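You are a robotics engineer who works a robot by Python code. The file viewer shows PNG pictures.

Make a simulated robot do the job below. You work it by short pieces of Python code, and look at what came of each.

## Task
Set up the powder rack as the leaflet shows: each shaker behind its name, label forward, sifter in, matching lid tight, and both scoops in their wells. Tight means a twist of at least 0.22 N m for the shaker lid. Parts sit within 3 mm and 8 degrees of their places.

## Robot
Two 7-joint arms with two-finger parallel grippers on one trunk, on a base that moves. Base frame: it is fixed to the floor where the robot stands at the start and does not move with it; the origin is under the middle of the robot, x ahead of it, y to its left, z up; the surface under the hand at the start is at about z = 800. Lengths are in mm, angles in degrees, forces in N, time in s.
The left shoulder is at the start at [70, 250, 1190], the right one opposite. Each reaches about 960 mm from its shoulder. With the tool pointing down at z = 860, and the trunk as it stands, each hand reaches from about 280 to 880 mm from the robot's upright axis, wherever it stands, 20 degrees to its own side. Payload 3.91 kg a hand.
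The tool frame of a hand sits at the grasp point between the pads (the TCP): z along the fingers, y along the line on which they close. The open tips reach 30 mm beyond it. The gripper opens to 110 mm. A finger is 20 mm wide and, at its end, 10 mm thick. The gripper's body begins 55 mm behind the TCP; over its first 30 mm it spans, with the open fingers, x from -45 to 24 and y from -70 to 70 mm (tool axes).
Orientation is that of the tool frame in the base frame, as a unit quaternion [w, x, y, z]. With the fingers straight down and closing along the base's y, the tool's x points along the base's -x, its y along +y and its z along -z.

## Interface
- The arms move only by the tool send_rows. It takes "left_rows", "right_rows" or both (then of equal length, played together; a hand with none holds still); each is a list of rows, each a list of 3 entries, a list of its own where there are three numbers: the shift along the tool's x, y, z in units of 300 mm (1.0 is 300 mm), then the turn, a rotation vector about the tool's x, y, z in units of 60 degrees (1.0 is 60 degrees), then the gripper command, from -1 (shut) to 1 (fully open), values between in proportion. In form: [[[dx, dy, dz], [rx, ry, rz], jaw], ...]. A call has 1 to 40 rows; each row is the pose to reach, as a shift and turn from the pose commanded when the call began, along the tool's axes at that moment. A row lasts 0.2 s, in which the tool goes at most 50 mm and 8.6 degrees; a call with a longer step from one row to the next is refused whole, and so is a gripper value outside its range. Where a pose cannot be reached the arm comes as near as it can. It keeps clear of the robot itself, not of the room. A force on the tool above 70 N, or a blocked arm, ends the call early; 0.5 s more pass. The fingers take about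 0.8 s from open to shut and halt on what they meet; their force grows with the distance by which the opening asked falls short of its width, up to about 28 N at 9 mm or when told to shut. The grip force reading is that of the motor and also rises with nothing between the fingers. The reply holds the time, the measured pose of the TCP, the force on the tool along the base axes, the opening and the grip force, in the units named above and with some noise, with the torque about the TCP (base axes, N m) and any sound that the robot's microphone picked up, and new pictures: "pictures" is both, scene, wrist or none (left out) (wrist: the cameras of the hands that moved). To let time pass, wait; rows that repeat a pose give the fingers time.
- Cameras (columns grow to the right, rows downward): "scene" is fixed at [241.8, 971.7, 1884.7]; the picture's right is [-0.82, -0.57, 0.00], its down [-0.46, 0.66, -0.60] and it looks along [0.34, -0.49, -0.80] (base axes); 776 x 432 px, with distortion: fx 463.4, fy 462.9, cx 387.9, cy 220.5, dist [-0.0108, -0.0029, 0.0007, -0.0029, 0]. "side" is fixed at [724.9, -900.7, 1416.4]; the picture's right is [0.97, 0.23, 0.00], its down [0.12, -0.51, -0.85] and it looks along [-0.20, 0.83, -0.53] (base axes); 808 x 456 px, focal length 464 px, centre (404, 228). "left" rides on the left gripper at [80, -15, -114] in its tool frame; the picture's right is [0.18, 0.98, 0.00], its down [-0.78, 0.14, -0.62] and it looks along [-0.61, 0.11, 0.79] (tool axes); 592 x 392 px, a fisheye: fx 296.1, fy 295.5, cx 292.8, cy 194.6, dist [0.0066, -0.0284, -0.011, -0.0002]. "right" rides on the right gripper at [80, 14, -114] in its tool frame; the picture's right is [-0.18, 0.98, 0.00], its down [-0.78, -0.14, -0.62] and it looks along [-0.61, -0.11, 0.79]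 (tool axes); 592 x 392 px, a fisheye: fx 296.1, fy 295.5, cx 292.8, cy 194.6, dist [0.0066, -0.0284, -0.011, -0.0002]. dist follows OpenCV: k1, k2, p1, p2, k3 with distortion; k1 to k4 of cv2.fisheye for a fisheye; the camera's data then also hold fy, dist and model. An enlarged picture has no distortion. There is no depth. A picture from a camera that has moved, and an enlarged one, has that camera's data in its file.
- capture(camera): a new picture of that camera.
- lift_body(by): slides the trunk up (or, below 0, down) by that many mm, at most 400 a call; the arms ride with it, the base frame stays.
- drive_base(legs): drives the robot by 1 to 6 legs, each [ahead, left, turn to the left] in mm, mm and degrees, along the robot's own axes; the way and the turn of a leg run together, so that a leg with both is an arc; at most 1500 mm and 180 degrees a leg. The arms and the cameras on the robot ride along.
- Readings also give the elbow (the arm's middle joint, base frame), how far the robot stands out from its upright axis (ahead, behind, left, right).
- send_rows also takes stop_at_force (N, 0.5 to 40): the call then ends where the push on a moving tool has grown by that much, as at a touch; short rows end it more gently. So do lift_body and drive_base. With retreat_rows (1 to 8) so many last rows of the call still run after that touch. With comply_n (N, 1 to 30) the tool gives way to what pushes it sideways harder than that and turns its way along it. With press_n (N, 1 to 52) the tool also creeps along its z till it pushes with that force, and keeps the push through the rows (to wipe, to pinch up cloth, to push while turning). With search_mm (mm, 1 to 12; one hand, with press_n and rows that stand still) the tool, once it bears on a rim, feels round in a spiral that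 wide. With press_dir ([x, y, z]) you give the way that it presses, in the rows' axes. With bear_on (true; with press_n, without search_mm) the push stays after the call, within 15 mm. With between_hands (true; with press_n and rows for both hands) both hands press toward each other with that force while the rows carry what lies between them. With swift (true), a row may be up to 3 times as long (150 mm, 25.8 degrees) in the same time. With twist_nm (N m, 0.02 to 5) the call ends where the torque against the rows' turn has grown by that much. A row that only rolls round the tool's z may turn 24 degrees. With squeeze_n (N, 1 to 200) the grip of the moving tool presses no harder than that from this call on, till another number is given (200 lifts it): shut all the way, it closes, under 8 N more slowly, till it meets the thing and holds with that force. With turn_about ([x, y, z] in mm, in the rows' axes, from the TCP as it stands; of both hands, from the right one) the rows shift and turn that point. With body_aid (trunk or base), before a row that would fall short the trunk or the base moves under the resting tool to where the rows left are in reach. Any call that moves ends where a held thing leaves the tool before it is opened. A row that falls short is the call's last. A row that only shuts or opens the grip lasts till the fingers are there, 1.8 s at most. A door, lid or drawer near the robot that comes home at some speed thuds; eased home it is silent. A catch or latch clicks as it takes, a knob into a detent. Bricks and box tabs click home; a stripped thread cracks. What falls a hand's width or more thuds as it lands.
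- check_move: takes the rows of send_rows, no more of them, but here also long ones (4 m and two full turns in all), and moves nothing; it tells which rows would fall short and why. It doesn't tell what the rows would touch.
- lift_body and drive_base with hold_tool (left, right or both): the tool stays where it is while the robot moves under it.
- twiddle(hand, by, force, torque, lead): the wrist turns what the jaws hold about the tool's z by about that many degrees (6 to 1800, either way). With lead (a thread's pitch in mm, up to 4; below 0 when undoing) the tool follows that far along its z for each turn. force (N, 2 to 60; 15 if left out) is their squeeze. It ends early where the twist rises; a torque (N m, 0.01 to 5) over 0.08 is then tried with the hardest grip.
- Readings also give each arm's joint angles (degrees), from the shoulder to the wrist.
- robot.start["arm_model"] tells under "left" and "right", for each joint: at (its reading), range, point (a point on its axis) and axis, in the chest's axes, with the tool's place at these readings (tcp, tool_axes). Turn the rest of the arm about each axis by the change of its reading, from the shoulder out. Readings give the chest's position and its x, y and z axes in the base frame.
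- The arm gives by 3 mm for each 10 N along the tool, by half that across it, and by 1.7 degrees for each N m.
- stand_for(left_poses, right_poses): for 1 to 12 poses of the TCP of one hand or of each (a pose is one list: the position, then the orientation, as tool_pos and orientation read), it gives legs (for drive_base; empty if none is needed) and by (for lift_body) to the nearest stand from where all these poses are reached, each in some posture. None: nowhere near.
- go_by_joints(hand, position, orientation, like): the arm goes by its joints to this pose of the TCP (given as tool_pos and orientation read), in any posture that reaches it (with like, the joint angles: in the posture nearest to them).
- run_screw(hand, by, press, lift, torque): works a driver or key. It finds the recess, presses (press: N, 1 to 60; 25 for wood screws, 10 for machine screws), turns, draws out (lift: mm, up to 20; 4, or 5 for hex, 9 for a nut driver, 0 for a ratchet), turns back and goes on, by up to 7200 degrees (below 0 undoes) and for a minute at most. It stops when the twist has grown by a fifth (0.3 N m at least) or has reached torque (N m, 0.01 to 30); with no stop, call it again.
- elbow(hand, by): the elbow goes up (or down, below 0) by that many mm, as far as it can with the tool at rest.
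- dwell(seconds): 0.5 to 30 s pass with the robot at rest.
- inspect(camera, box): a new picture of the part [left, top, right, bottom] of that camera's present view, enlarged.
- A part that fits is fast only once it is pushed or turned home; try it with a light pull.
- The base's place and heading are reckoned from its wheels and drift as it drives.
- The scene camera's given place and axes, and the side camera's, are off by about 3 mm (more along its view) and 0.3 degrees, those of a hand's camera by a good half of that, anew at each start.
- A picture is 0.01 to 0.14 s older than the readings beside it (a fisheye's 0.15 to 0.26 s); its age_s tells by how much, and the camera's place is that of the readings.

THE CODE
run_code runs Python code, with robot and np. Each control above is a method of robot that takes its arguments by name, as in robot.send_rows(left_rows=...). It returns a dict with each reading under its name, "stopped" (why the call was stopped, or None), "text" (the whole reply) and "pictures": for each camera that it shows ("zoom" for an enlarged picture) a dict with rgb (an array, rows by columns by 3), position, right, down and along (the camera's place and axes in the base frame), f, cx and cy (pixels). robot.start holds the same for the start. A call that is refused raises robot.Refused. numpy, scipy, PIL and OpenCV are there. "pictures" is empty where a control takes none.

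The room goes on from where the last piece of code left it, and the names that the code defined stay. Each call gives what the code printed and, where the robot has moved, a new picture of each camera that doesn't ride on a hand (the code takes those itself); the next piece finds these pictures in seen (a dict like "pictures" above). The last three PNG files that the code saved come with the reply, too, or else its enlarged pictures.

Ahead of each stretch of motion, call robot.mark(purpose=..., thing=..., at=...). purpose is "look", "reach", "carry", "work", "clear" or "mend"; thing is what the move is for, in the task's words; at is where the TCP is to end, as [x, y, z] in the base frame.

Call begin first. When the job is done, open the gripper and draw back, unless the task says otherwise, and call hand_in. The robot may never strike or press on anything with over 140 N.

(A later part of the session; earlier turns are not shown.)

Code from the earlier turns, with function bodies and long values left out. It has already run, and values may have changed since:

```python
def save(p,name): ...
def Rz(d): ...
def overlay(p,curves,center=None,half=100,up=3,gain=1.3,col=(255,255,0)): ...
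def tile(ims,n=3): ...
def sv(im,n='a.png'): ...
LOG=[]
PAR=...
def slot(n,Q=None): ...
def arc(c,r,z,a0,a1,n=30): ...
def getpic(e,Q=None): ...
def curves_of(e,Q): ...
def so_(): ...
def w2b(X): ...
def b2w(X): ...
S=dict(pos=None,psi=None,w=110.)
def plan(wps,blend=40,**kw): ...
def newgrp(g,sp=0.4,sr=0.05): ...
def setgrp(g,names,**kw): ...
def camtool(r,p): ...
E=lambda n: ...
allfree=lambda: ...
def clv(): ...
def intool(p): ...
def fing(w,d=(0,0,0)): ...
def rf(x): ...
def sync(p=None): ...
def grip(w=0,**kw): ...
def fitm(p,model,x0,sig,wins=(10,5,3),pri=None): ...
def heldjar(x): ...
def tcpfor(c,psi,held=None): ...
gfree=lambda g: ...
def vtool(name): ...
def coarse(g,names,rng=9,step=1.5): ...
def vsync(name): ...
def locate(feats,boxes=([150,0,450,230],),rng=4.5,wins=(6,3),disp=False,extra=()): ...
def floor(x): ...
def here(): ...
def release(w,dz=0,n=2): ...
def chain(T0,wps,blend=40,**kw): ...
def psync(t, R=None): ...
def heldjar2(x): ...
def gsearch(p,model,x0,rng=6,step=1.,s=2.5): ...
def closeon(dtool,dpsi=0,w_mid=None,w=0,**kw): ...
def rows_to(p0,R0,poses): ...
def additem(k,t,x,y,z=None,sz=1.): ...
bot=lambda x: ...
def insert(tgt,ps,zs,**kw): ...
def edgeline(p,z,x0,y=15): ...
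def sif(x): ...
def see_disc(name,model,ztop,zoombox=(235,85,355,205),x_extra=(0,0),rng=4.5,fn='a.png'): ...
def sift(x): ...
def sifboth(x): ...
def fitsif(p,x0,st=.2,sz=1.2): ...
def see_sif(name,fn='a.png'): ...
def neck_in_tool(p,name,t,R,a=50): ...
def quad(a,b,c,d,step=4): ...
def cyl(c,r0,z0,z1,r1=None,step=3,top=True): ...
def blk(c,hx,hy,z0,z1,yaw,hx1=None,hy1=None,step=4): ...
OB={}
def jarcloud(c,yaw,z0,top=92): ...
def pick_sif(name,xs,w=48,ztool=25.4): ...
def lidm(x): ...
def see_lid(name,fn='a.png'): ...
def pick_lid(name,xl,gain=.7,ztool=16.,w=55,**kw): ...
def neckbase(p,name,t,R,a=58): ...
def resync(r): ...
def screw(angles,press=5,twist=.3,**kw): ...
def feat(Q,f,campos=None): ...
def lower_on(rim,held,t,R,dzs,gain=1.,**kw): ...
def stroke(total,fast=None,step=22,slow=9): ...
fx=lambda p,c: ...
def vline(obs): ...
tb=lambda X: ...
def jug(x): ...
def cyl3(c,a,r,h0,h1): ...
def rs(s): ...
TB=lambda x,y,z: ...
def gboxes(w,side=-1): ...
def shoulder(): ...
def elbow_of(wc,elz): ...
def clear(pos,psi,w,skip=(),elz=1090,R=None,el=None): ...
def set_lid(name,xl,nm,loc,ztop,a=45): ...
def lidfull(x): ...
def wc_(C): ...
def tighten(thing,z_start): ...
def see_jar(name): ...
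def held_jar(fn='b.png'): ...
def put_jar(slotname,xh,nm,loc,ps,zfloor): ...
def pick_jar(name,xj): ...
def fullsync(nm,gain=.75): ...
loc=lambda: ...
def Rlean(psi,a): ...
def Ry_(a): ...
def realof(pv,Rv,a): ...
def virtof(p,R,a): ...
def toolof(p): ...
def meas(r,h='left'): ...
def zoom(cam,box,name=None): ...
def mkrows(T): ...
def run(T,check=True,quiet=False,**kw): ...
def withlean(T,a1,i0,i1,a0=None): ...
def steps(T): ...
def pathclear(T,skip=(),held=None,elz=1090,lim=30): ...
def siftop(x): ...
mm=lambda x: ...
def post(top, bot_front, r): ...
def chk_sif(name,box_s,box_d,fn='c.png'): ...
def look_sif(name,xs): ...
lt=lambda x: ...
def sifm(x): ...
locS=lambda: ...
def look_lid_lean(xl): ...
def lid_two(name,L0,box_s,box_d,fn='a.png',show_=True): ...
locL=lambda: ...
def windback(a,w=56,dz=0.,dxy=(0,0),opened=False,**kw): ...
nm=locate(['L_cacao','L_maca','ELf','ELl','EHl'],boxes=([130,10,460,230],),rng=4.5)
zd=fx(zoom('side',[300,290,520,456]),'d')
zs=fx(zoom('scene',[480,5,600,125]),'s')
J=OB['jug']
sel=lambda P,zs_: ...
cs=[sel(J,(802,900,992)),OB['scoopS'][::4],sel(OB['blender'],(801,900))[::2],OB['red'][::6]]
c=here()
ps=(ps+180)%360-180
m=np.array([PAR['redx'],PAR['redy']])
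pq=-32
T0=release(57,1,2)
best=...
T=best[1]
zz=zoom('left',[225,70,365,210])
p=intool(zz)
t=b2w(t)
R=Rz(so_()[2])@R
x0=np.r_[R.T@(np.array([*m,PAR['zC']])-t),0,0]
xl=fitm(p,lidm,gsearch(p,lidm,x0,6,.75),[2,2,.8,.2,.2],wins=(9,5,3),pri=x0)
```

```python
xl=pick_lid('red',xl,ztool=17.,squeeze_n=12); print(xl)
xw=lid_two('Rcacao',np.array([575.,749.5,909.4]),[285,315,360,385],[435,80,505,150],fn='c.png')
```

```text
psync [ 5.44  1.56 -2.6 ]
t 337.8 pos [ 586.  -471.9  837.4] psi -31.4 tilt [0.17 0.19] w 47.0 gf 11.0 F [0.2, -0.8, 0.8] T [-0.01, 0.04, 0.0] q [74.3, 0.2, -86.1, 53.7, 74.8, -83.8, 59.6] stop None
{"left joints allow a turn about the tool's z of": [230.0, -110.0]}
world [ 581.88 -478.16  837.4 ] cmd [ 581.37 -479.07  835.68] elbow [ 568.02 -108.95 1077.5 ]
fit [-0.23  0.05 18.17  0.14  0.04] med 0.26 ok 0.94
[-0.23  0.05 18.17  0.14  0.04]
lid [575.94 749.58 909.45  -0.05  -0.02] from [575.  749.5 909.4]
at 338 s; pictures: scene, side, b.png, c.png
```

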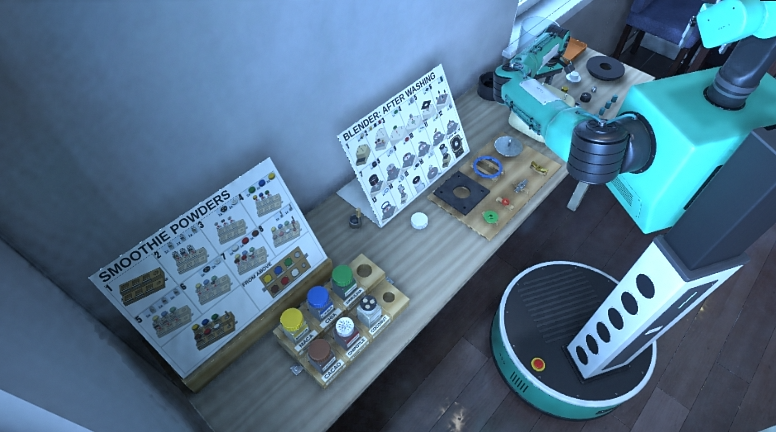

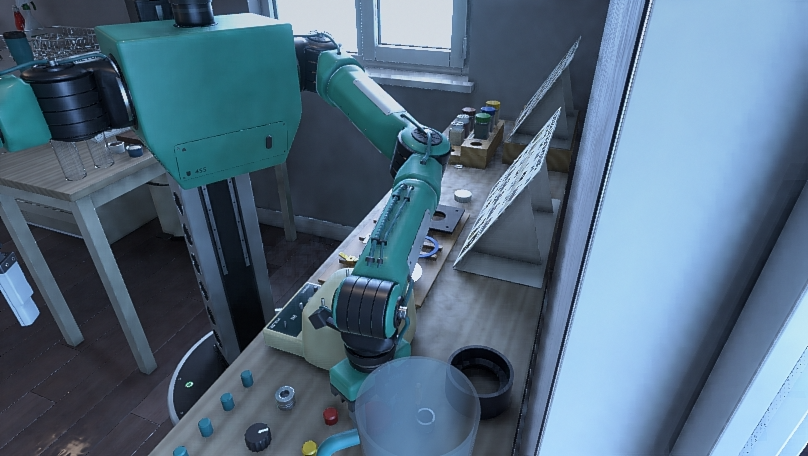

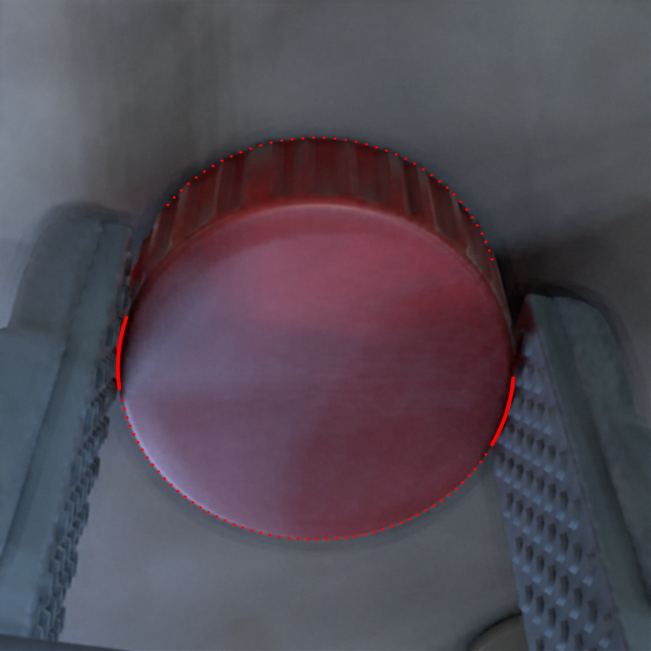

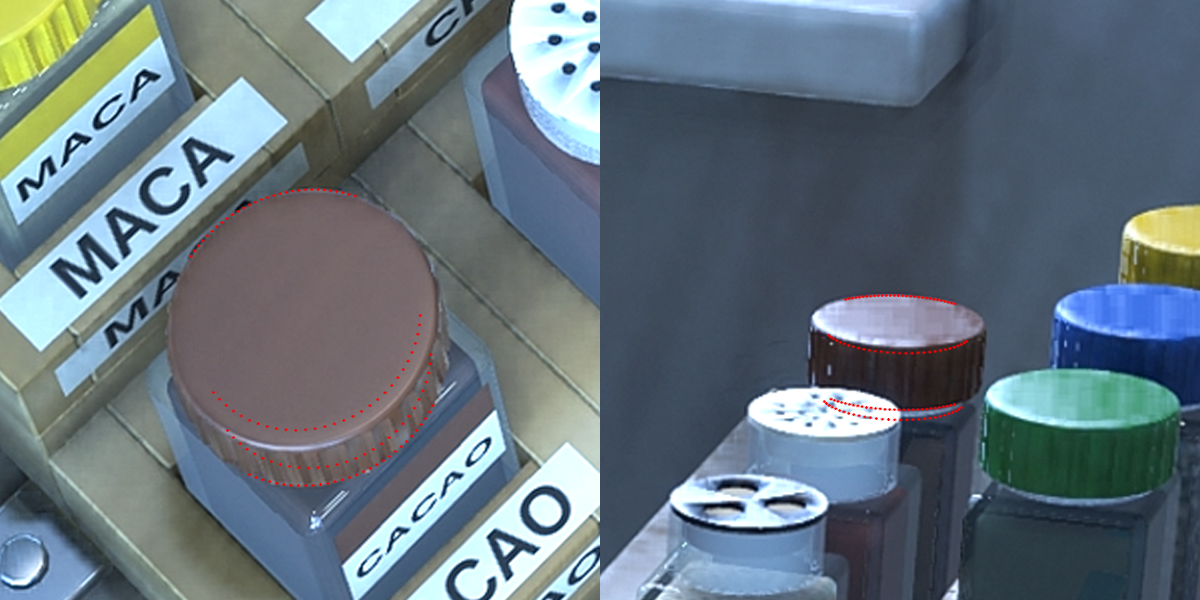

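```python
c=here(); ps=S['psi']+so_()[2]; pr=175.
HELD=np.array([xl[0],xl[1],0]); t=np.array(tcpfor([PAR['Rchipx'],PAR['Rchipy']],pr))
T=plan([[c[0]-4,c[1]+2,865,ps,0,.6],[552,-476,940,ps,0,.8],[505,-430,992,ps+2,0],[575,60,1000,55,0],[t[0]-4,t[1]-70,992,pr-12,0],[*t,985,pr,0,.8],[*t,955,pr,0,.6]],blend=[12,20,40,200,40,12])
steps(T); pathclear(T,held=(47,24,37),skip=('Rchip',),elz=1080)
assert pathclear(T,held=(47,24,37),skip=('Rchip',),elz=1080,lim=0)>9
robot.mark(purpose='carry',thing='red lid',at=list(w2b(np.array([*t,934.]))))
run(T)
save(zoom('left',[130,0,460,230]),'b.png')
tt,R=toolof(zoom('left',[225,60,365,200])); L0=b2w(tt)+Rz(so_()[2])@R@xl[:3]
xw=lid_two('Rchip',L0,[305,290,380,365],[430,85,500,155],fn='a.png')
```

```text
rows 35 max step 46.2 mm 8.1 deg
clearance [('jug', (13.0, 'body', [564.0, -477.0, 903.0, -32.0])), ('blender', (16.5, 'body', [578.0, -478.0, 858.0, -32.0])), ('Rcacao', (24.1, 'tip-', [565.0, 674.0, 955.0, 175.0])), ('Rcoco', (28.0, 'tip+', [565.0, 674.0, 955.0, 175.0])), ('redb', (29.3, 'held', [578.0, -478.0, 858.0, -32.0])), ('Rspir', (29.7, 'held', [562.0, 597.0, 991.0, 161.0]))]
clearance []
t 345.9 pos [557.1 679.6 958.3] psi 175.5 tilt [0.02 0.46] w 47.0 gf 10.3 F [-0.7, 0.8, 0.4] T [-0.04, 0.04, 0.04] q [78.2, 138.2, -98.4, 83.8, 100.4, -74.7, 156.4] stop None
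{"left joints allow a turn about the tool's z of": [320.0, -40.0]}
world [561.51 673.52 958.3 ] cmd [565.23 673.83 955.  ] elbow [ 226.58  535.7  1241.5 ]
lid [559.41 673.97 939.16   1.15   0.29] from [559.48 673.81 938.4 ]
at 346 s; pictures: scene, side, b.png, a.png
```

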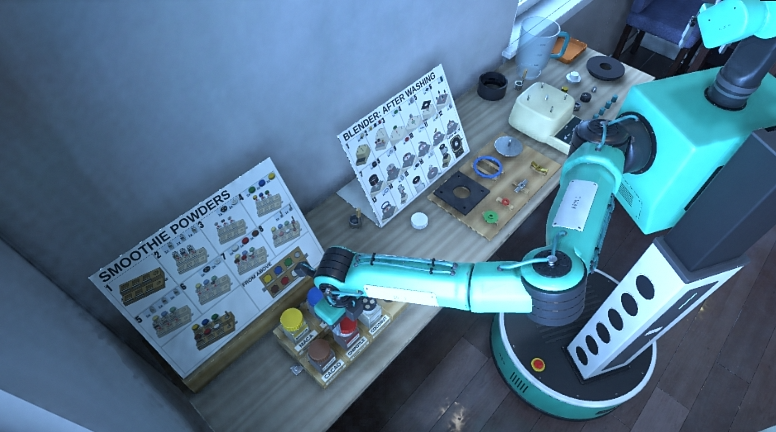

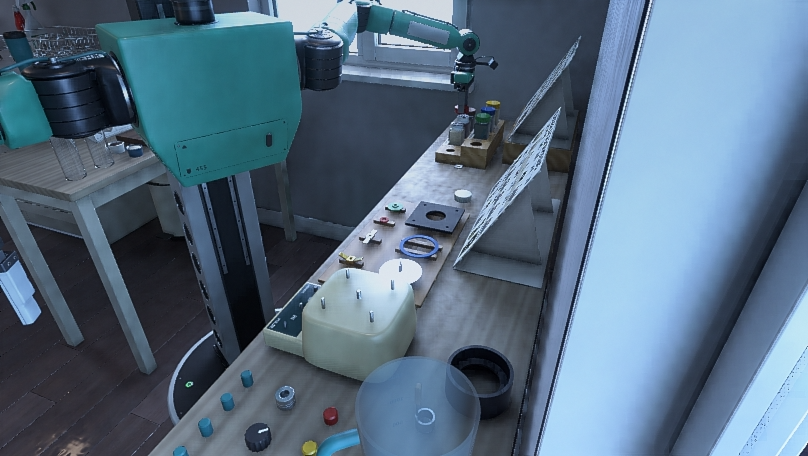

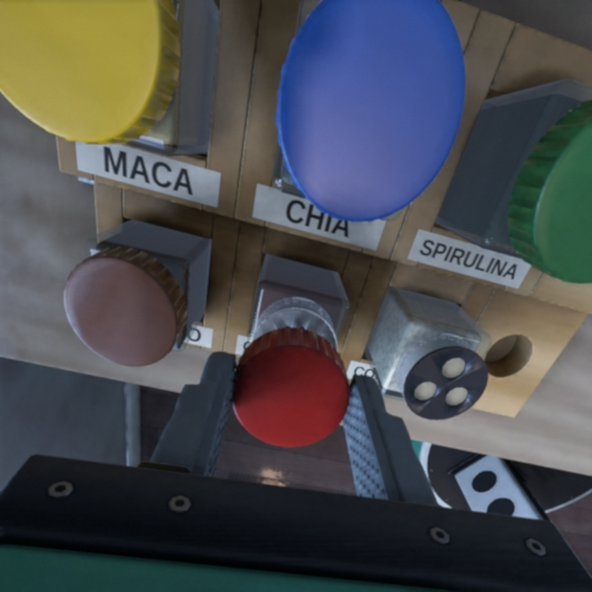

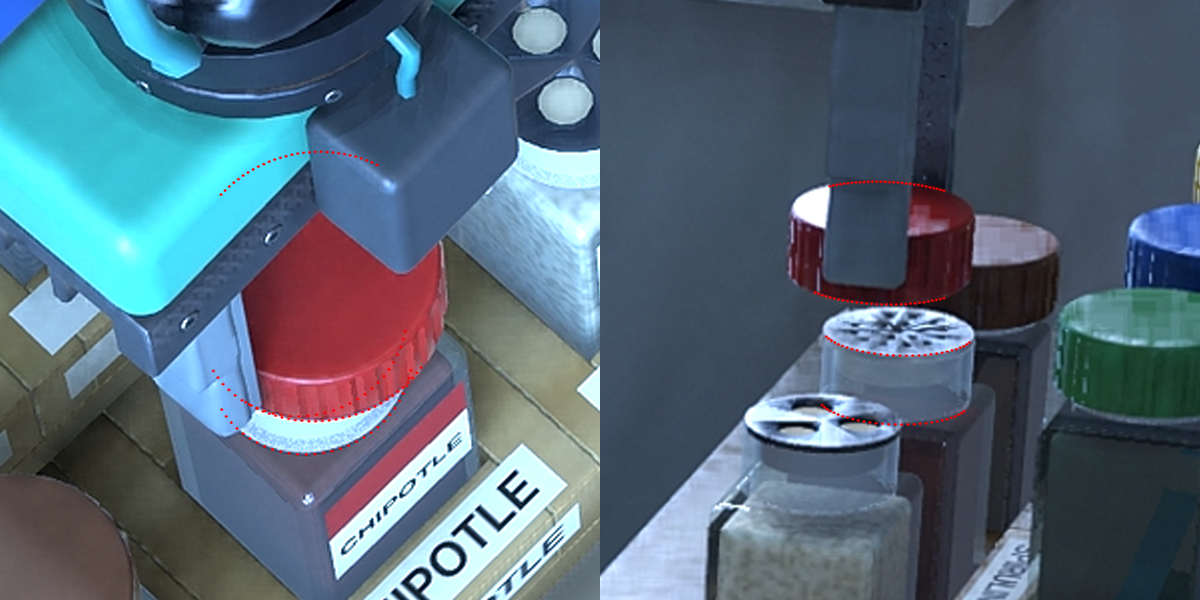

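```python
locR=lambda: locate(['L_maca','L_spir','L_chia','ws','ELf'],boxes=([130,10,460,230],),rng=4.5)
def look_lid(name,xl,loc,box_s,box_d,a=50):
    nm=loc(); t,R=vtool(nm)
    p_=intool(zoom('left',[225,60,365,200])); x=fitm(p_,lidm,xl,[1,1,.3,.3,.3],wins=(5,3),pri=xl)
    rim,cs=neckbase(p_,name,t,R,a=a); e=E(nm)
    sv(tile([overlay(getpic(e),curves_of(e,PAR),up=1,gain=1.2,col=(255,0,0)),overlay(p_,lidm(x)+cs+[arc(rim,19.9,rim[2]-1.6,-60,60)],up=1,gain=1.8,col=(0,255,0))],2),'b.png')
    L0=t+R@x[:3]; xw=lid_two(name,L0,box_s,box_d,fn='a.png')
    print('hand: neck-lid',(R@rim-R@(x[:3]+[0,0,17]))[:2],' fixed: ',np.array([PAR[name+'x'],PAR[name+'y']])-xw[:2],'tilt',np.degrees(R[:2,2]))
    return nm,t,R,x,rim,xw
bs,bd=[305,290,380,365],[430,85,500,155]
nm,t,R,xl,rim,xw=look_lid('Rchip',xl,locR,bs,bd)
```

```text
coarse [0.71 0.   1.5 ]
{'ng49_0': 0.17, 'ng49_1': 1.0, 'ng49_2': 1.85, 'ng49_3': -0.0, 'ng49_4': 0.03, 'ng49_5': -0.02}
{'g49_0': (0.25, 0.81)}
['g49_0'] tool [559.78 674.74 958.47] psi 174.99 tilt [0.1  0.41]
fit [-0.21 -0.01 18.03  0.16  0.06] med 0.30 ok 0.97
fit [ 5.34  0.95 53.47] med 0.23 ok 1.00
map rim [ 5.23  0.87 53.47]
lid [559.42 674.02 939.21   1.04   0.31] from [559.6  674.9  940.44]
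hand: neck-lid [ 5.48 -1.31]  fixed:  [ 5.58 -0.22] tilt [0.1  0.41]
at 346 s; pictures: b.png, a.png
```

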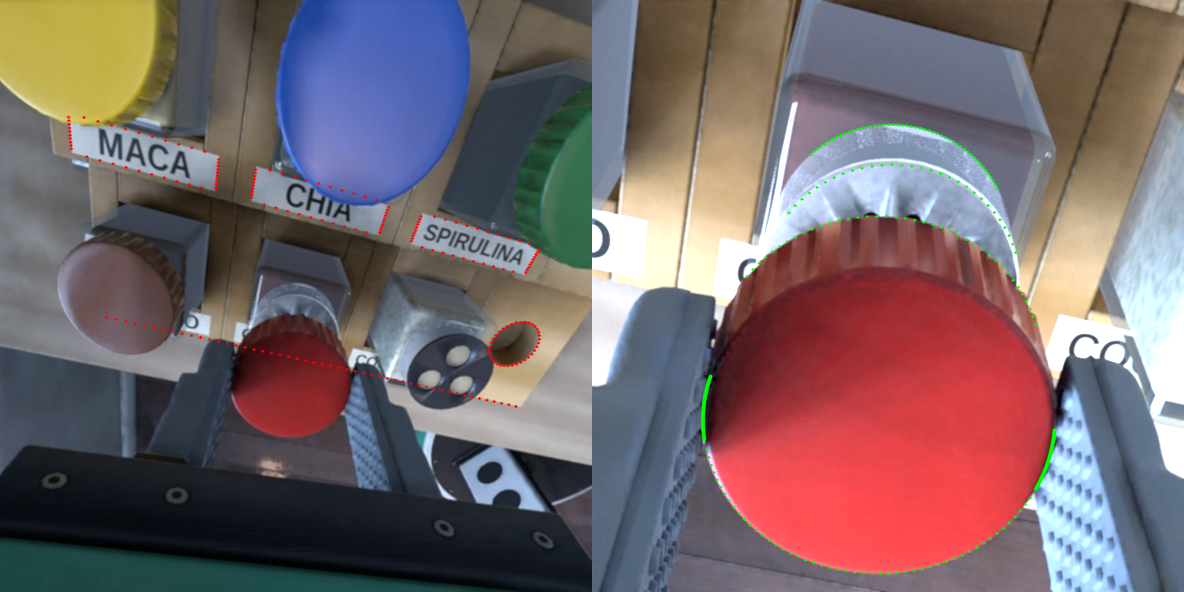

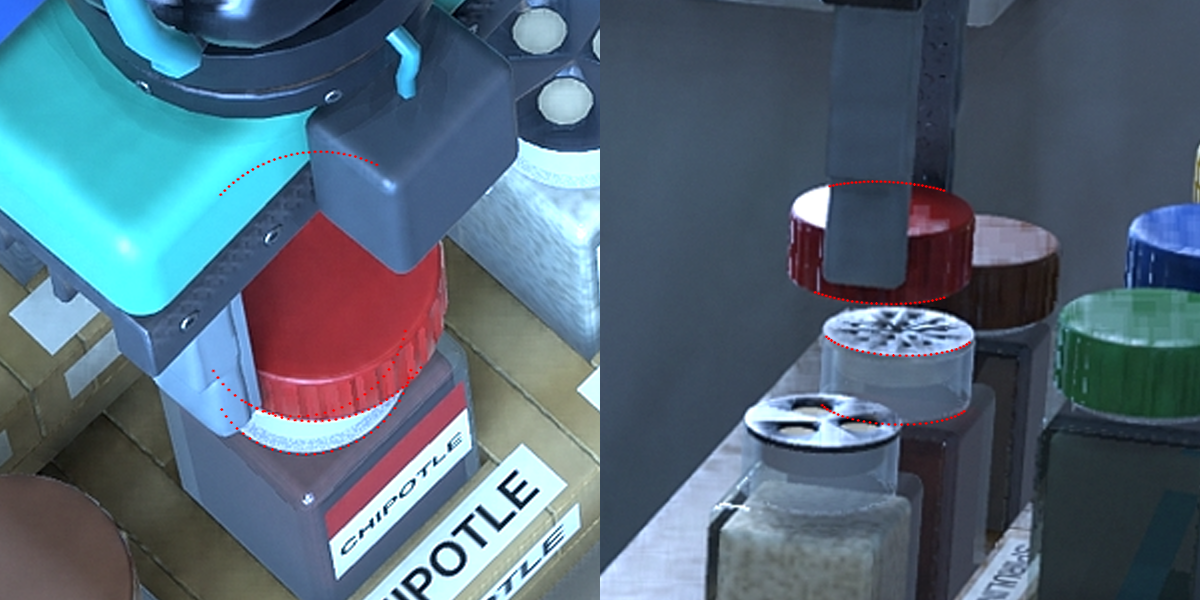

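```python
t[2]-=.8; psync(t,R); c=here(); ps=S['psi']+so_()[2]
insert(c[:2]+np.array([5.0,-.95]),ps,[c[2]-3,c[2]-7.5,c[2]-10.3])
nm,t,R,xl,rim,xw=look_lid('Rchip',xl,locR,bs,bd,a=45)
```

```text
psync [-5.45  0.91  2.67]
rot err [ 0.41 -0.09 -0.01]
t 346.9 pos [561.  679.8 947.1] psi 175.4 tilt [ 0.34 -0.01] w 47.0 gf 11.0 F [-0.1, -1.0, -0.1] T [-0.01, 0.04, 0.0] q [79.2, 137.4, -99.8, 82.8, 100.5, -73.9, 156.1] stop None
{"left joints allow a turn about the tool's z of": [330.0, -40.0]}
world [565.41 673.7  947.1 ] cmd [564.78 673.79 947.37] elbow [ 232.48  536.36 1233.1 ]
coarse [ 0.7 -1.5 -1.5]
{'ng50_0': -0.99, 'ng50_1': -1.06, 'ng50_2': 1.41, 'ng50_3': -0.05, 'ng50_4': 0.04, 'ng50_5': -0.04}
{'g50_0': (0.24, 0.74)}
['g50_0'] tool [562.75 672.92 946.98] psi 175.00 tilt [ 0.31 -0.05]
fit [-0.14 -0.01 17.98  0.23  0.02] med 0.39 ok 0.93
fit [ 1.98 -1.16 41.99] med 0.13 ok 1.00
map rim [ 1.94 -1.09 41.99]
lid [562.6  673.38 928.59   0.56   0.14] from [562.71 672.92 929.  ]
hand: neck-lid [2.25 0.96]  fixed:  [2.4  0.42] tilt [ 0.31 -0.05]
at 347 s; pictures: scene, side, b.png, a.png
```

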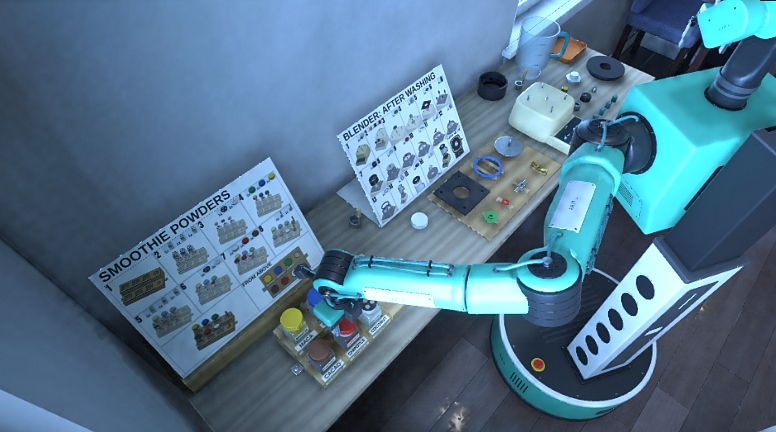

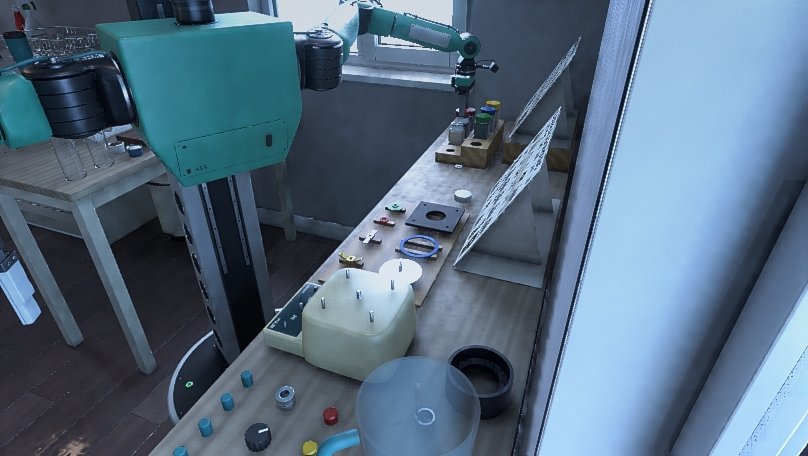

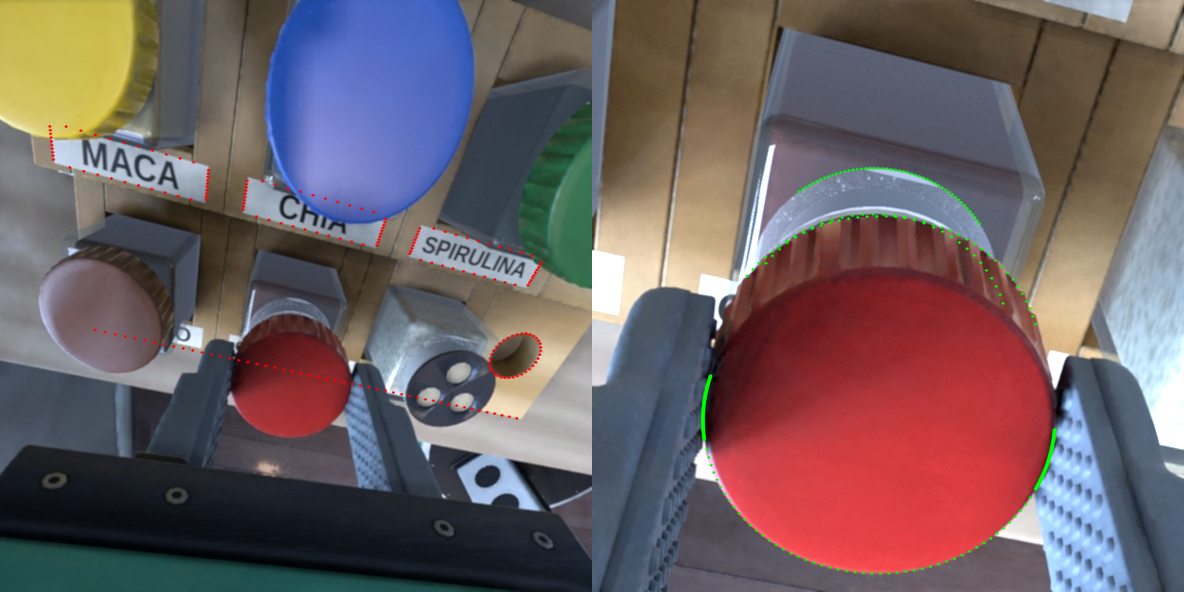

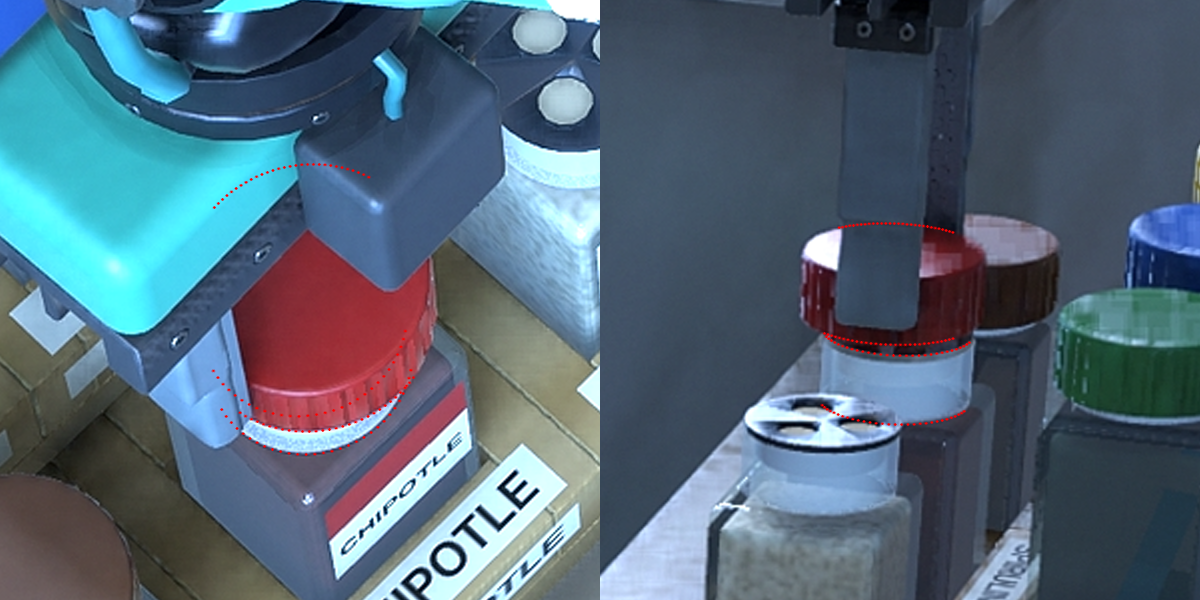

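```python
psync(t,R); c=here()
insert(c[:2]+np.array([2.15,.7]),ps,[c[2]-1.2,c[2]-2.4])
nm,t,R,xl,rim,xw=look_lid('Rchip',xl,locR,bs,bd,a=45)
d=(R@rim-R@(xl[:3]+[0,0,17]))[:2]; d2=np.array([PAR['Rchipx'],PAR['Rchipy']])-xw[:2]; d=np.array([(d[0]+d2[0])/2,d[1]*.7+d2[1]*.3]); print(d)
assert np.hypot(*d)<1.2
psync(t,R); c=here(); zc=915.6+xl[2]
insert(c[:2]+.7*d,ps,[zc+k for k in (9,6.5,4,1.5,-.5,-2.2)],stop_at_force=4)
nm,t,R,xl,rim,xw=look_lid('Rchip',xl,locR,bs,bd,a=40)
```

```text
psync [-2.03 -0.87 -0.38]
rot err [-0.05 -0.31 -0.  ]
t 347.6 pos [564.3 678.9 944.1] psi 175.4 tilt [ 0.34 -0.01] w 47.0 gf 11.2 F [0.2, -0.1, -0.5] T [0.0, 0.01, -0.01] q [79.4, 136.8, -100.2, 82.3, 100.4, -73.7, 156.1] stop None
{"left joints allow a turn about the tool's z of": [330.0, -40.0]}
world [568.7  672.77 944.1 ] cmd [564.9  673.62 944.58] elbow [ 237.21  540.02 1232.2 ]
coarse [ 0.65 -1.5   1.5 ]
{'ng51_0': -2.1, 'ng51_1': 0.86, 'ng51_2': 1.24, 'ng51_3': 0.0, 'ng51_4': 0.07, 'ng51_5': -0.03}
{'g51_0': (0.32, 0.71)}
['g51_0'] tool [565.28 674.04 944.69] psi 175.02 tilt [ 0.18 -0.07]
fit [-0.24  0.01 18.06  0.28  0.04] med 0.26 ok 0.93
fit [-0.26  0.21 39.69] med 0.20 ok 1.00
map rim [-0.39  0.23 39.69]
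lid [565.74 673.97 925.21   0.92   0.09] from [565.1  674.03 926.63]
hand: neck-lid [-0.03 -0.2 ]  fixed:  [-0.74 -0.17] tilt [ 0.18 -0.07]
[-0.39 -0.19]
psync [0.39 0.42 0.11]
rot err [-0.07 -0.18  0.02]
STOPPED stopped in row 3 (left hand): the force on the tool changed by as much as was asked; the commanded pose now lies on the row's line, as far along as the tool got
t 348.8 pos [564.1 682.2 941.2] psi 175.4 tilt [ 0.34 -0.01] w 47.0 gf 11.4 F [-0.2, 0.3, -0.8] T [-0.02, 0.03, -0.03] q [80.9, 136.8, -100.8, 82.1, 99.3, -73.9, 156.1] stop stopped in row 3 (left hand): the force on the tool changed by as much as was asked; the commanded pose now lies on the row's line, as far along as the tool got
{"left joints allow a turn about the tool's z of": [320.0, -40.0], 'stopped in row 3 (left hand)': "the force on the tool changed by as much as was asked; the commanded pose now lies on the row's line, as far along as the tool got"}
world [568.52 676.07 941.2 ] cmd [565.01 673.91 941.2 ] elbow [ 233.42  541.55 1231.  ]
coarse [0.66 0.   0.  ]
{'ng52_0': -0.64, 'ng52_1': 0.28, 'ng52_2': 0.53, 'ng52_3': -0.0, 'ng52_4': 0.03, 'ng52_5': 0.0}
{'g52_0': (0.24, 0.7)}
['g52_0'] tool [565.26 675.32 940.46] psi 174.99 tilt [ 0.34 -0.07]
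fit [-0.27  0.07 18.12  0.34  0.03] med 0.30 ok 0.95
fit [-0.5   1.11 35.46] med 0.24 ok 1.00
map rim [-0.34  1.51 35.46]
lid [564.98 674.79 922.43   0.41   0.09] from [565.09 675.25 922.34]
hand: neck-lid [-0.32 -1.02]  fixed:  [ 0.02 -0.99] tilt [ 0.34 -0.07]
at 349 s; pictures: scene, side, b.png, a.png
```

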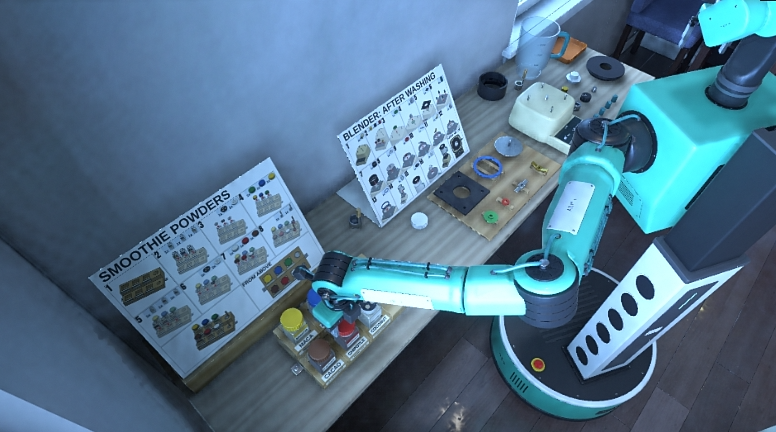

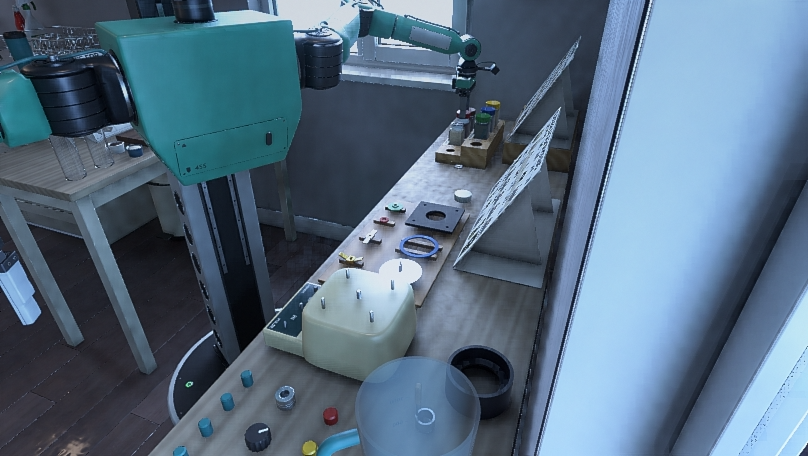

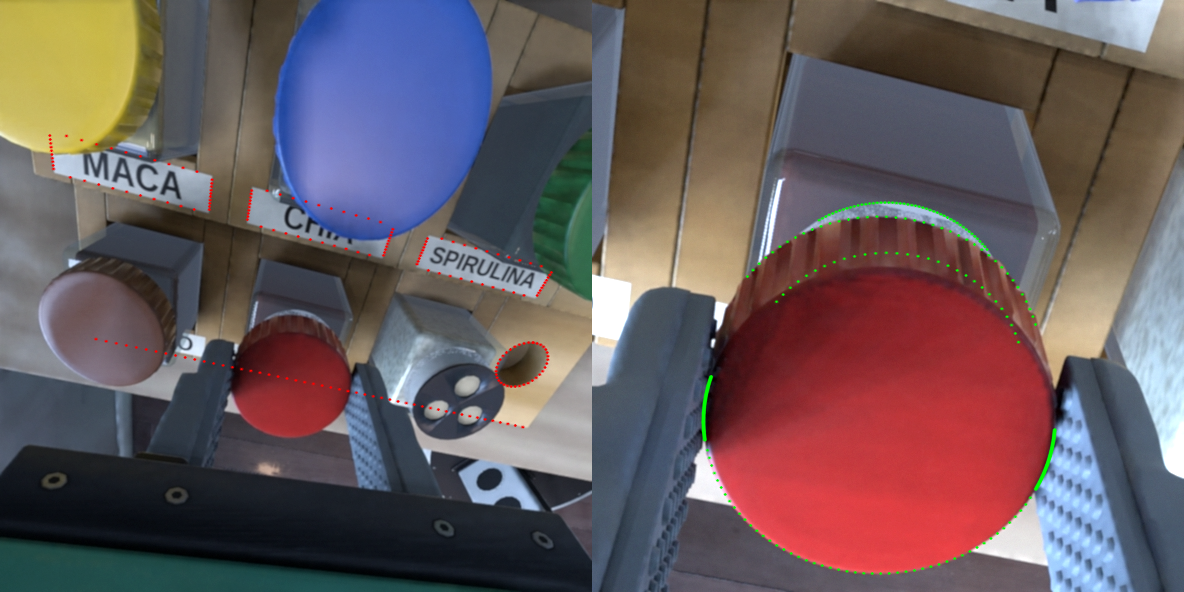

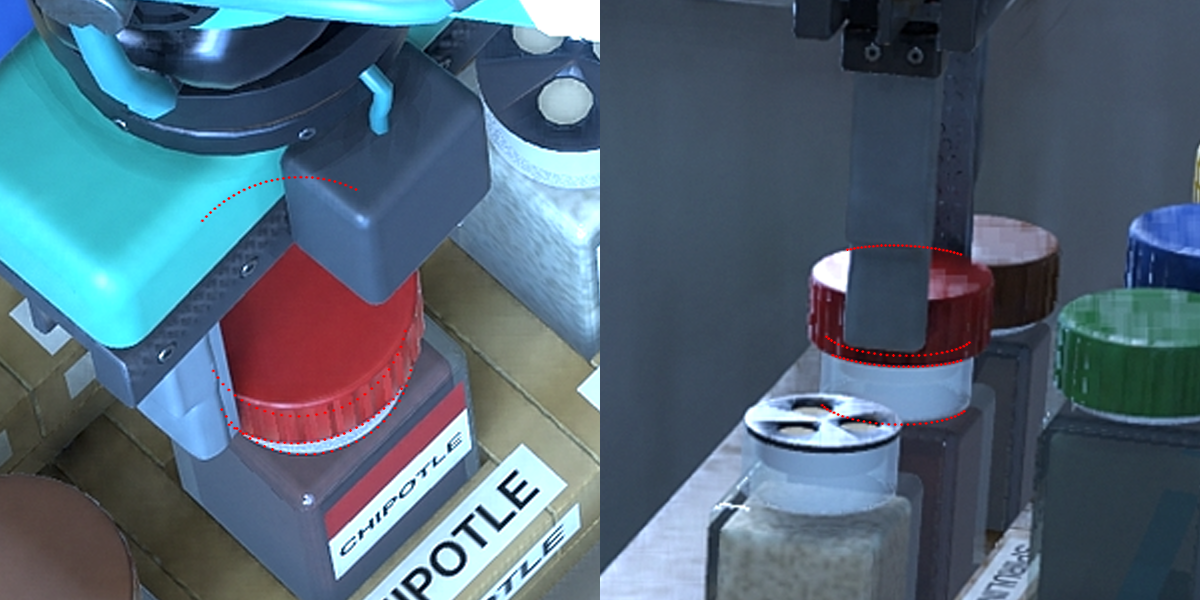

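```python
psync(t,R); c=here()
insert(c[:2]+np.array([-.15,-1.25]),ps,[c[2]+.2,zc+4.5,zc+2,zc-.5,zc-2.2],stop_at_force=4)
nm,t,R,xl,rim,xw=look_lid('Rchip',xl,locR,bs,bd,a=40)
```

```text
psync [ 0.25  1.4  -0.74]
rot err [-0.07 -0.34 -0.01]
STOPPED stopped in row 5 (left hand): the force on the tool changed by as much as was asked; the commanded pose now lies on the row's line, as far along as the tool got
t 350.4 pos [563.2 678.9 932.3] psi 175.4 tilt [ 0.34 -0.01] w 47.0 gf 11.2 F [-0.3, 0.7, -1.0] T [0.02, 0.01, 0.04] q [81.3, 136.7, -101.7, 82.2, 99.2, -73.1, 156.3] stop stopped in row 5 (left hand): the force on the tool changed by as much as was asked; the commanded pose now lies on the row's line, as far along as the tool got
{"left joints allow a turn about the tool's z of": [330.0, -40.0], 'stopped in row 5 (left hand)': "the force on the tool changed by as much as was asked; the commanded pose now lies on the row's line, as far along as the tool got"}
world [567.6  672.78 932.3 ] cmd [565.11 674.07 932.3 ] elbow [ 233.41  539.85 1226.9 ]
coarse [0.66 0.   0.  ]
{'ng53_0': -0.56, 'ng53_1': -0.28, 'ng53_2': 0.24, 'ng53_3': -0.0, 'ng53_4': 0.03, 'ng53_5': -0.01}
{'g53_0': (0.24, 0.72)}
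['g53_0'] tool [565.2  673.93 933.81] psi 175.00 tilt [ 0.32 -0.13]
fit [-0.27  0.07 18.1   0.37 -0.03] med 0.50 ok 0.95
fit [-0.15 -0.3  28.81] med 0.99 ok 0.86
map rim [-0.35  0.1  28.81]
lid [564.82 673.73 915.41   0.35   0.16] from [565.02 673.85 915.71]
hand: neck-lid [0.12 0.37]  fixed:  [0.18 0.07] tilt [ 0.32 -0.13]
at 350 s; pictures: scene, side, b.png, a.png
```

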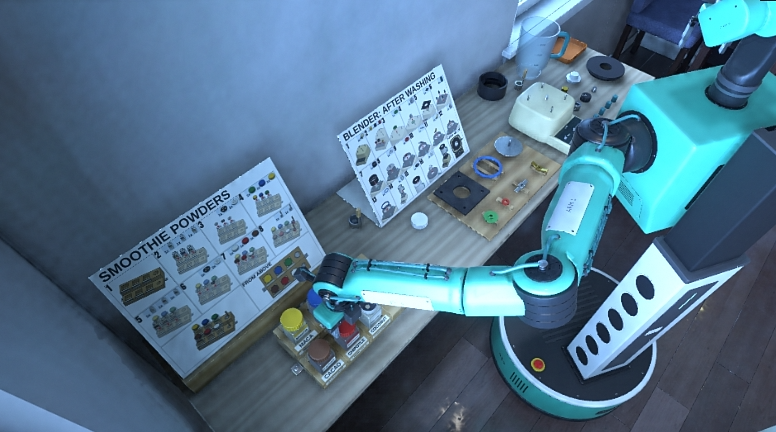

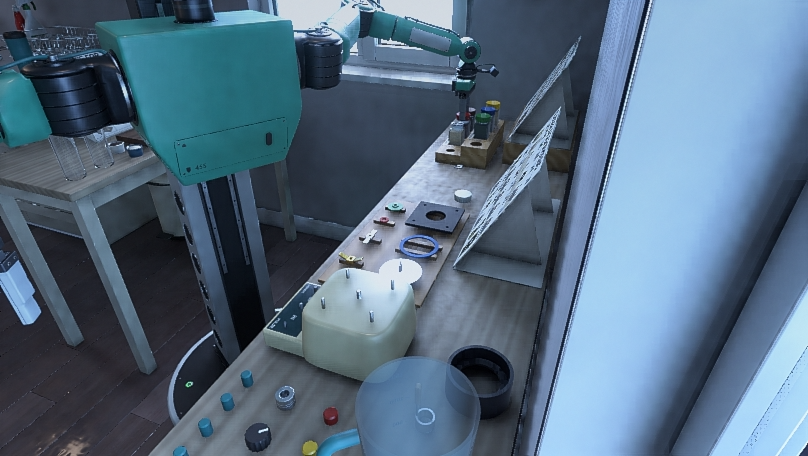

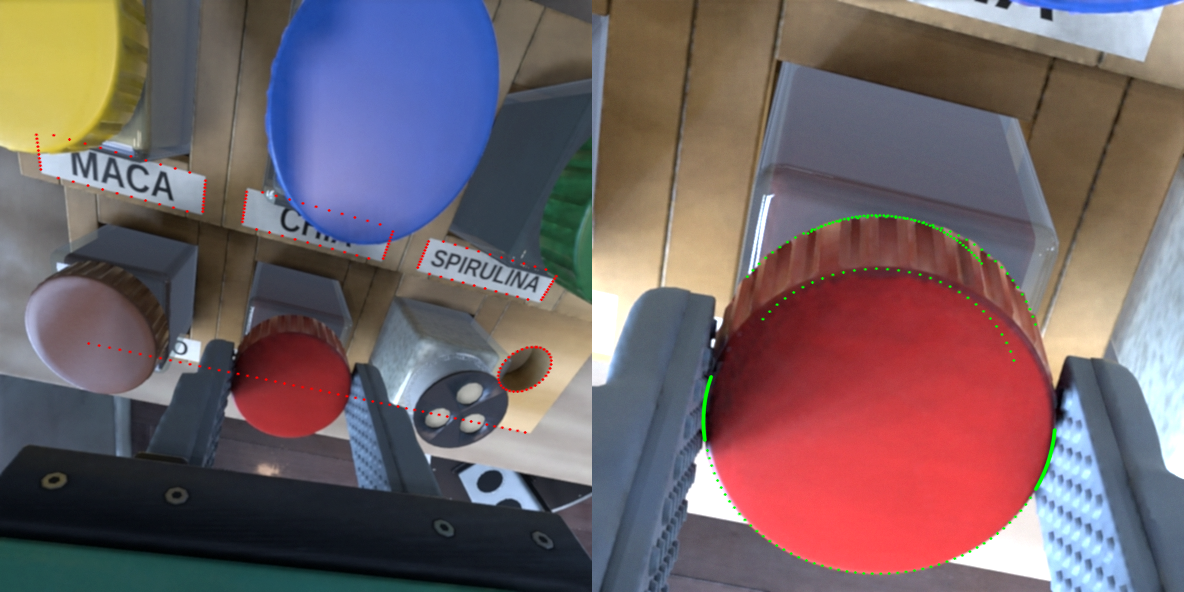

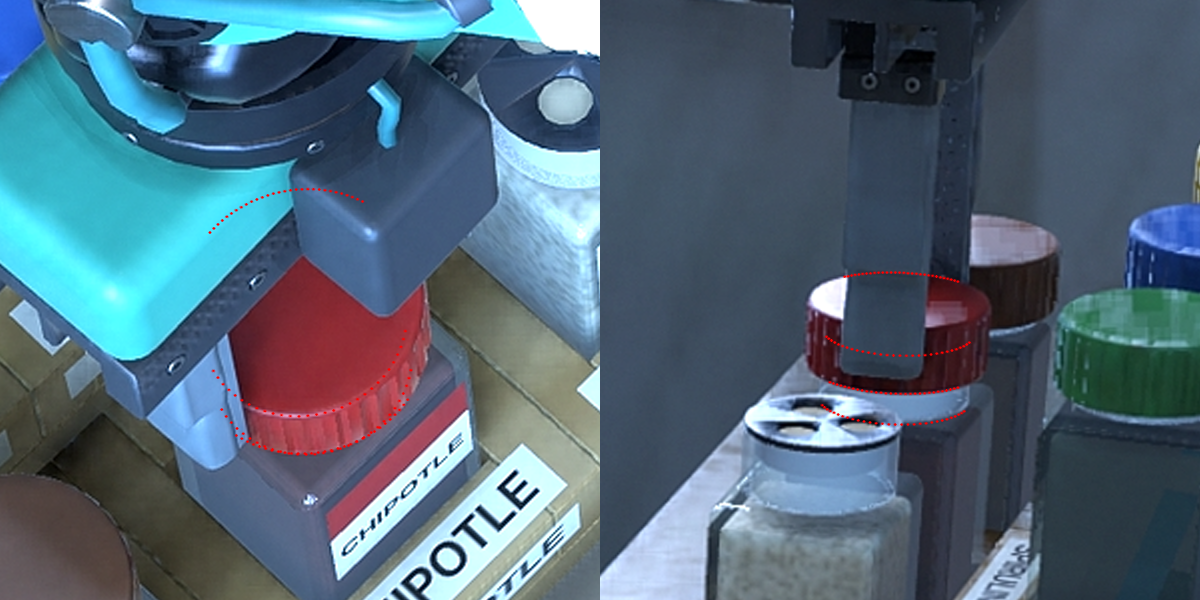

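```python
psync(t,R); z0=LOG[-1]['left_tool_pos'][2]
r=tighten('red lid',z0)
```

```text
psync [ 0.08 -0.13  1.51]
rot err [-0.13 -0.32  0.  ]
t 354.4 pos [563.4 679.8 931.4] psi -144.7 tilt [-0.06  0.58] w 47.0 gf 10.4 F [1.6, 2.5, 4.0] T [0.16, 0.04, 0.02] q [87.3, 137.4, -100.7, 82.4, 93.2, -77.7, -162.9] stop None
{"left joints allow a turn about the tool's z of": [0.0, -340.0]}
turned 320.13998849403515 dz -0.8999999999999773
t 358.0 pos [563.5 678.  932.3] psi 85.5 tilt [-0.23  0.25] w 47.0 gf 11.0 F [-1.9, 0.0, 1.4] T [0.03, 0.07, 0.03] q [80.0, 136.1, -102.3, 82.1, 100.0, -72.2, 66.5] stop None
{"left joints allow a turn about the tool's z of": [230.0, -110.0]}
t 361.0 pos [563.  679.1 930.7] psi -144.5 tilt [-0.25  0.4 ] w 47.0 gf 10.8 F [-2.3, 1.8, 3.0] T [0.1, 0.14, 0.03] q [86.5, 137.0, -101.3, 81.9, 94.2, -77.0, -163.1] stop None
{"left joints allow a turn about the tool's z of": [0.0, -340.0]}
turned 230.01282280916848 dz -1.599999999999909
t 364.4 pos [564.6 679.9 931.6] psi 75.3 tilt [-0.16  0.02] w 47.0 gf 8.0 F [-0.7, 0.1, 1.0] T [-0.03, 0.0, -0.01] q [75.9, 135.5, -102.8, 82.0, 103.9, -69.4, 55.2] stop None
{"left joints allow a turn about the tool's z of": [220.0, -120.0]}
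t 368.7 pos [562.  679.4 927.9] psi -116.0 tilt [-0.35 -0.09] w 46.5 gf 10.1 F [-0.1, -1.2, 1.7] T [-0.1, 0.0, -0.06] q [84.6, 136.9, -101.4, 81.8, 96.2, -76.0, -134.9] stop stopped in row 15 (left hand): the torque grew by the amount asked; the commanded pose is now the measured one
{"left joints allow a turn about the tool's z of": [30.0, -330.0], 'stopped in row 15 (left hand)': 'the torque grew by the amount asked; the commanded pose is now the measured one'}
turned 191.28653284803167 dz -3.7000000000000455
total 741.5865328480315 sunk 4.399999999999977
at 369 s; pictures: scene, side
```

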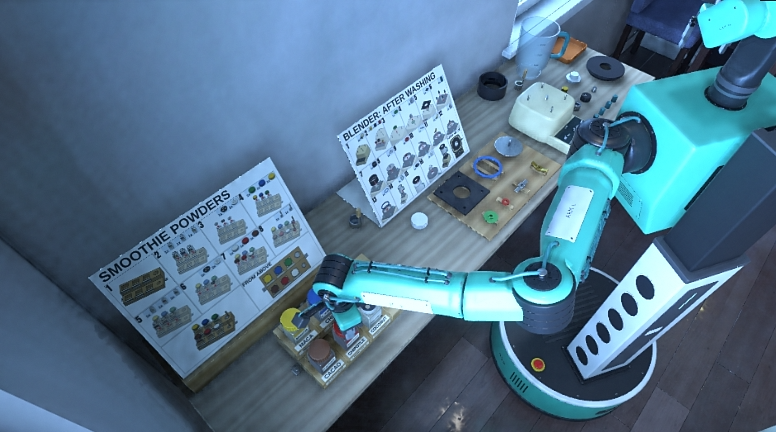

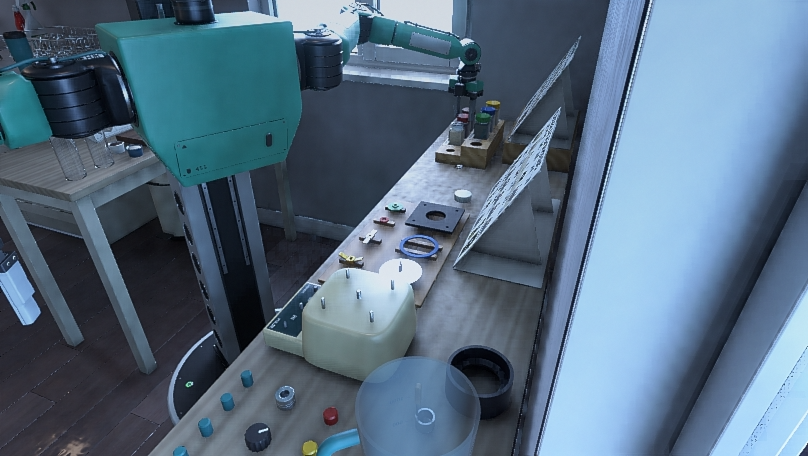

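```python
nm=locate(['L_cacao','L_maca','L_chia','ELf','ELl','EHl'],boxes=([130,10,460,230],),rng=4.5); t,R=vtool(nm)
p=intool(zoom('left',[225,80,365,220])); x0=np.array([0,0,18.5,0,0])
xl=fitm(p,lidm,gsearch(p,lidm,x0,3,.75),[2,2,1.5,.4,.4],wins=(9,5,3),pri=x0); L=t+R@xl[:3]; print('lid',L); e=E(nm)
sv(tile([overlay(getpic(e),curves_of(e,PAR),up=1,gain=1.1,col=(255,0,0)),overlay(p,lidm(xl),up=1,gain=1.5,col=(255,0,0))],2),'b.png')
assert abs(L[2]-909.4)<1.5
OB['Rchip']=np.vstack([jarcloud(slot('chip'),-8,813,94),cyl(slot('chip'),24,891,910)])
fullsync(nm); S['w']=0; c=here(); ps=S['psi']+so_()[2]; ps=(ps+180)%360-180; S['psi']=ps-so_()[2]; print(c,ps)
m=np.array([PAR['whitex'],PAR['whitey']]); pq=15
T0=release(57,1,2)
T=chain(T0,[[c[0],c[1],972,ps+4,57,.8],[c[0]-4,c[1]-60,990,ps+24,58],[590,400,975,-30,60],[m[0]-3,m[1]+10,900,pq-6,60],[*m,850,pq,60,.7]],blend=[20,40,60,25])
steps(T)
assert pathclear(T[2:],skip=('Rchip','white'),elz=1100)>12
robot.mark(purpose='reach',thing='white lid',at=list(w2b(np.array([*m,835.]))))
run(T)
xl=see_lid('white')
```

```text
coarse [0.57 0.   0.  ]
{'ng54_0': 0.61, 'ng54_1': -0.48, 'ng54_2': 0.41, 'ng54_3': -0.01, 'ng54_4': 0.0, 'ng54_5': -0.06}
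{'g54_0': (0.29, 0.63)}
['g54_0'] tool [565.67 671.87 928.72] psi -116.47 tilt [-0.35 -0.12]
fit [ 2.5  -0.01 18.44  0.12  0.05] med 0.34 ok 0.95
lid [566.67 674.07 910.28]
fullsync [ 0.47 -2.07  0.82] [-0.13  0.35  0.41]
[565.67 671.87 928.72] -116.57695842753998
rows 23 max step 31.9 mm 8.0 deg
clearance [('Rchia', (15.4, 'fing+', [565.0, 669.0, 957.0, -113.0])), ('Rspir', (15.8, 'tip+', [566.0, 580.0, 987.0, -83.0]))]
t 373.7 pos [623.4 275.7 848.7] psi 15.7 tilt [-0.24  0.08] w 59.7 gf 0.1 F [0.1, -0.9, 0.0] T [0.01, 0.05, 0.0] q [68.1, 110.5, -100.7, 124.0, 78.1, -60.2, 69.0] stop None
{"left joints allow a turn about the tool's z of": [240.0, -100.0]}
world [624.81 269.14 848.7 ] cmd [620.25 267.71 850.  ] elbow [ 419.83  515.17 1229.7 ]
expect [ 4.75 -0.76 29.42]
fit [ 4.38 -2.06 29.01 -0.05  0.03] med 0.46 ok 0.99
at 374 s; pictures: scene, side, b.png, a.png
```

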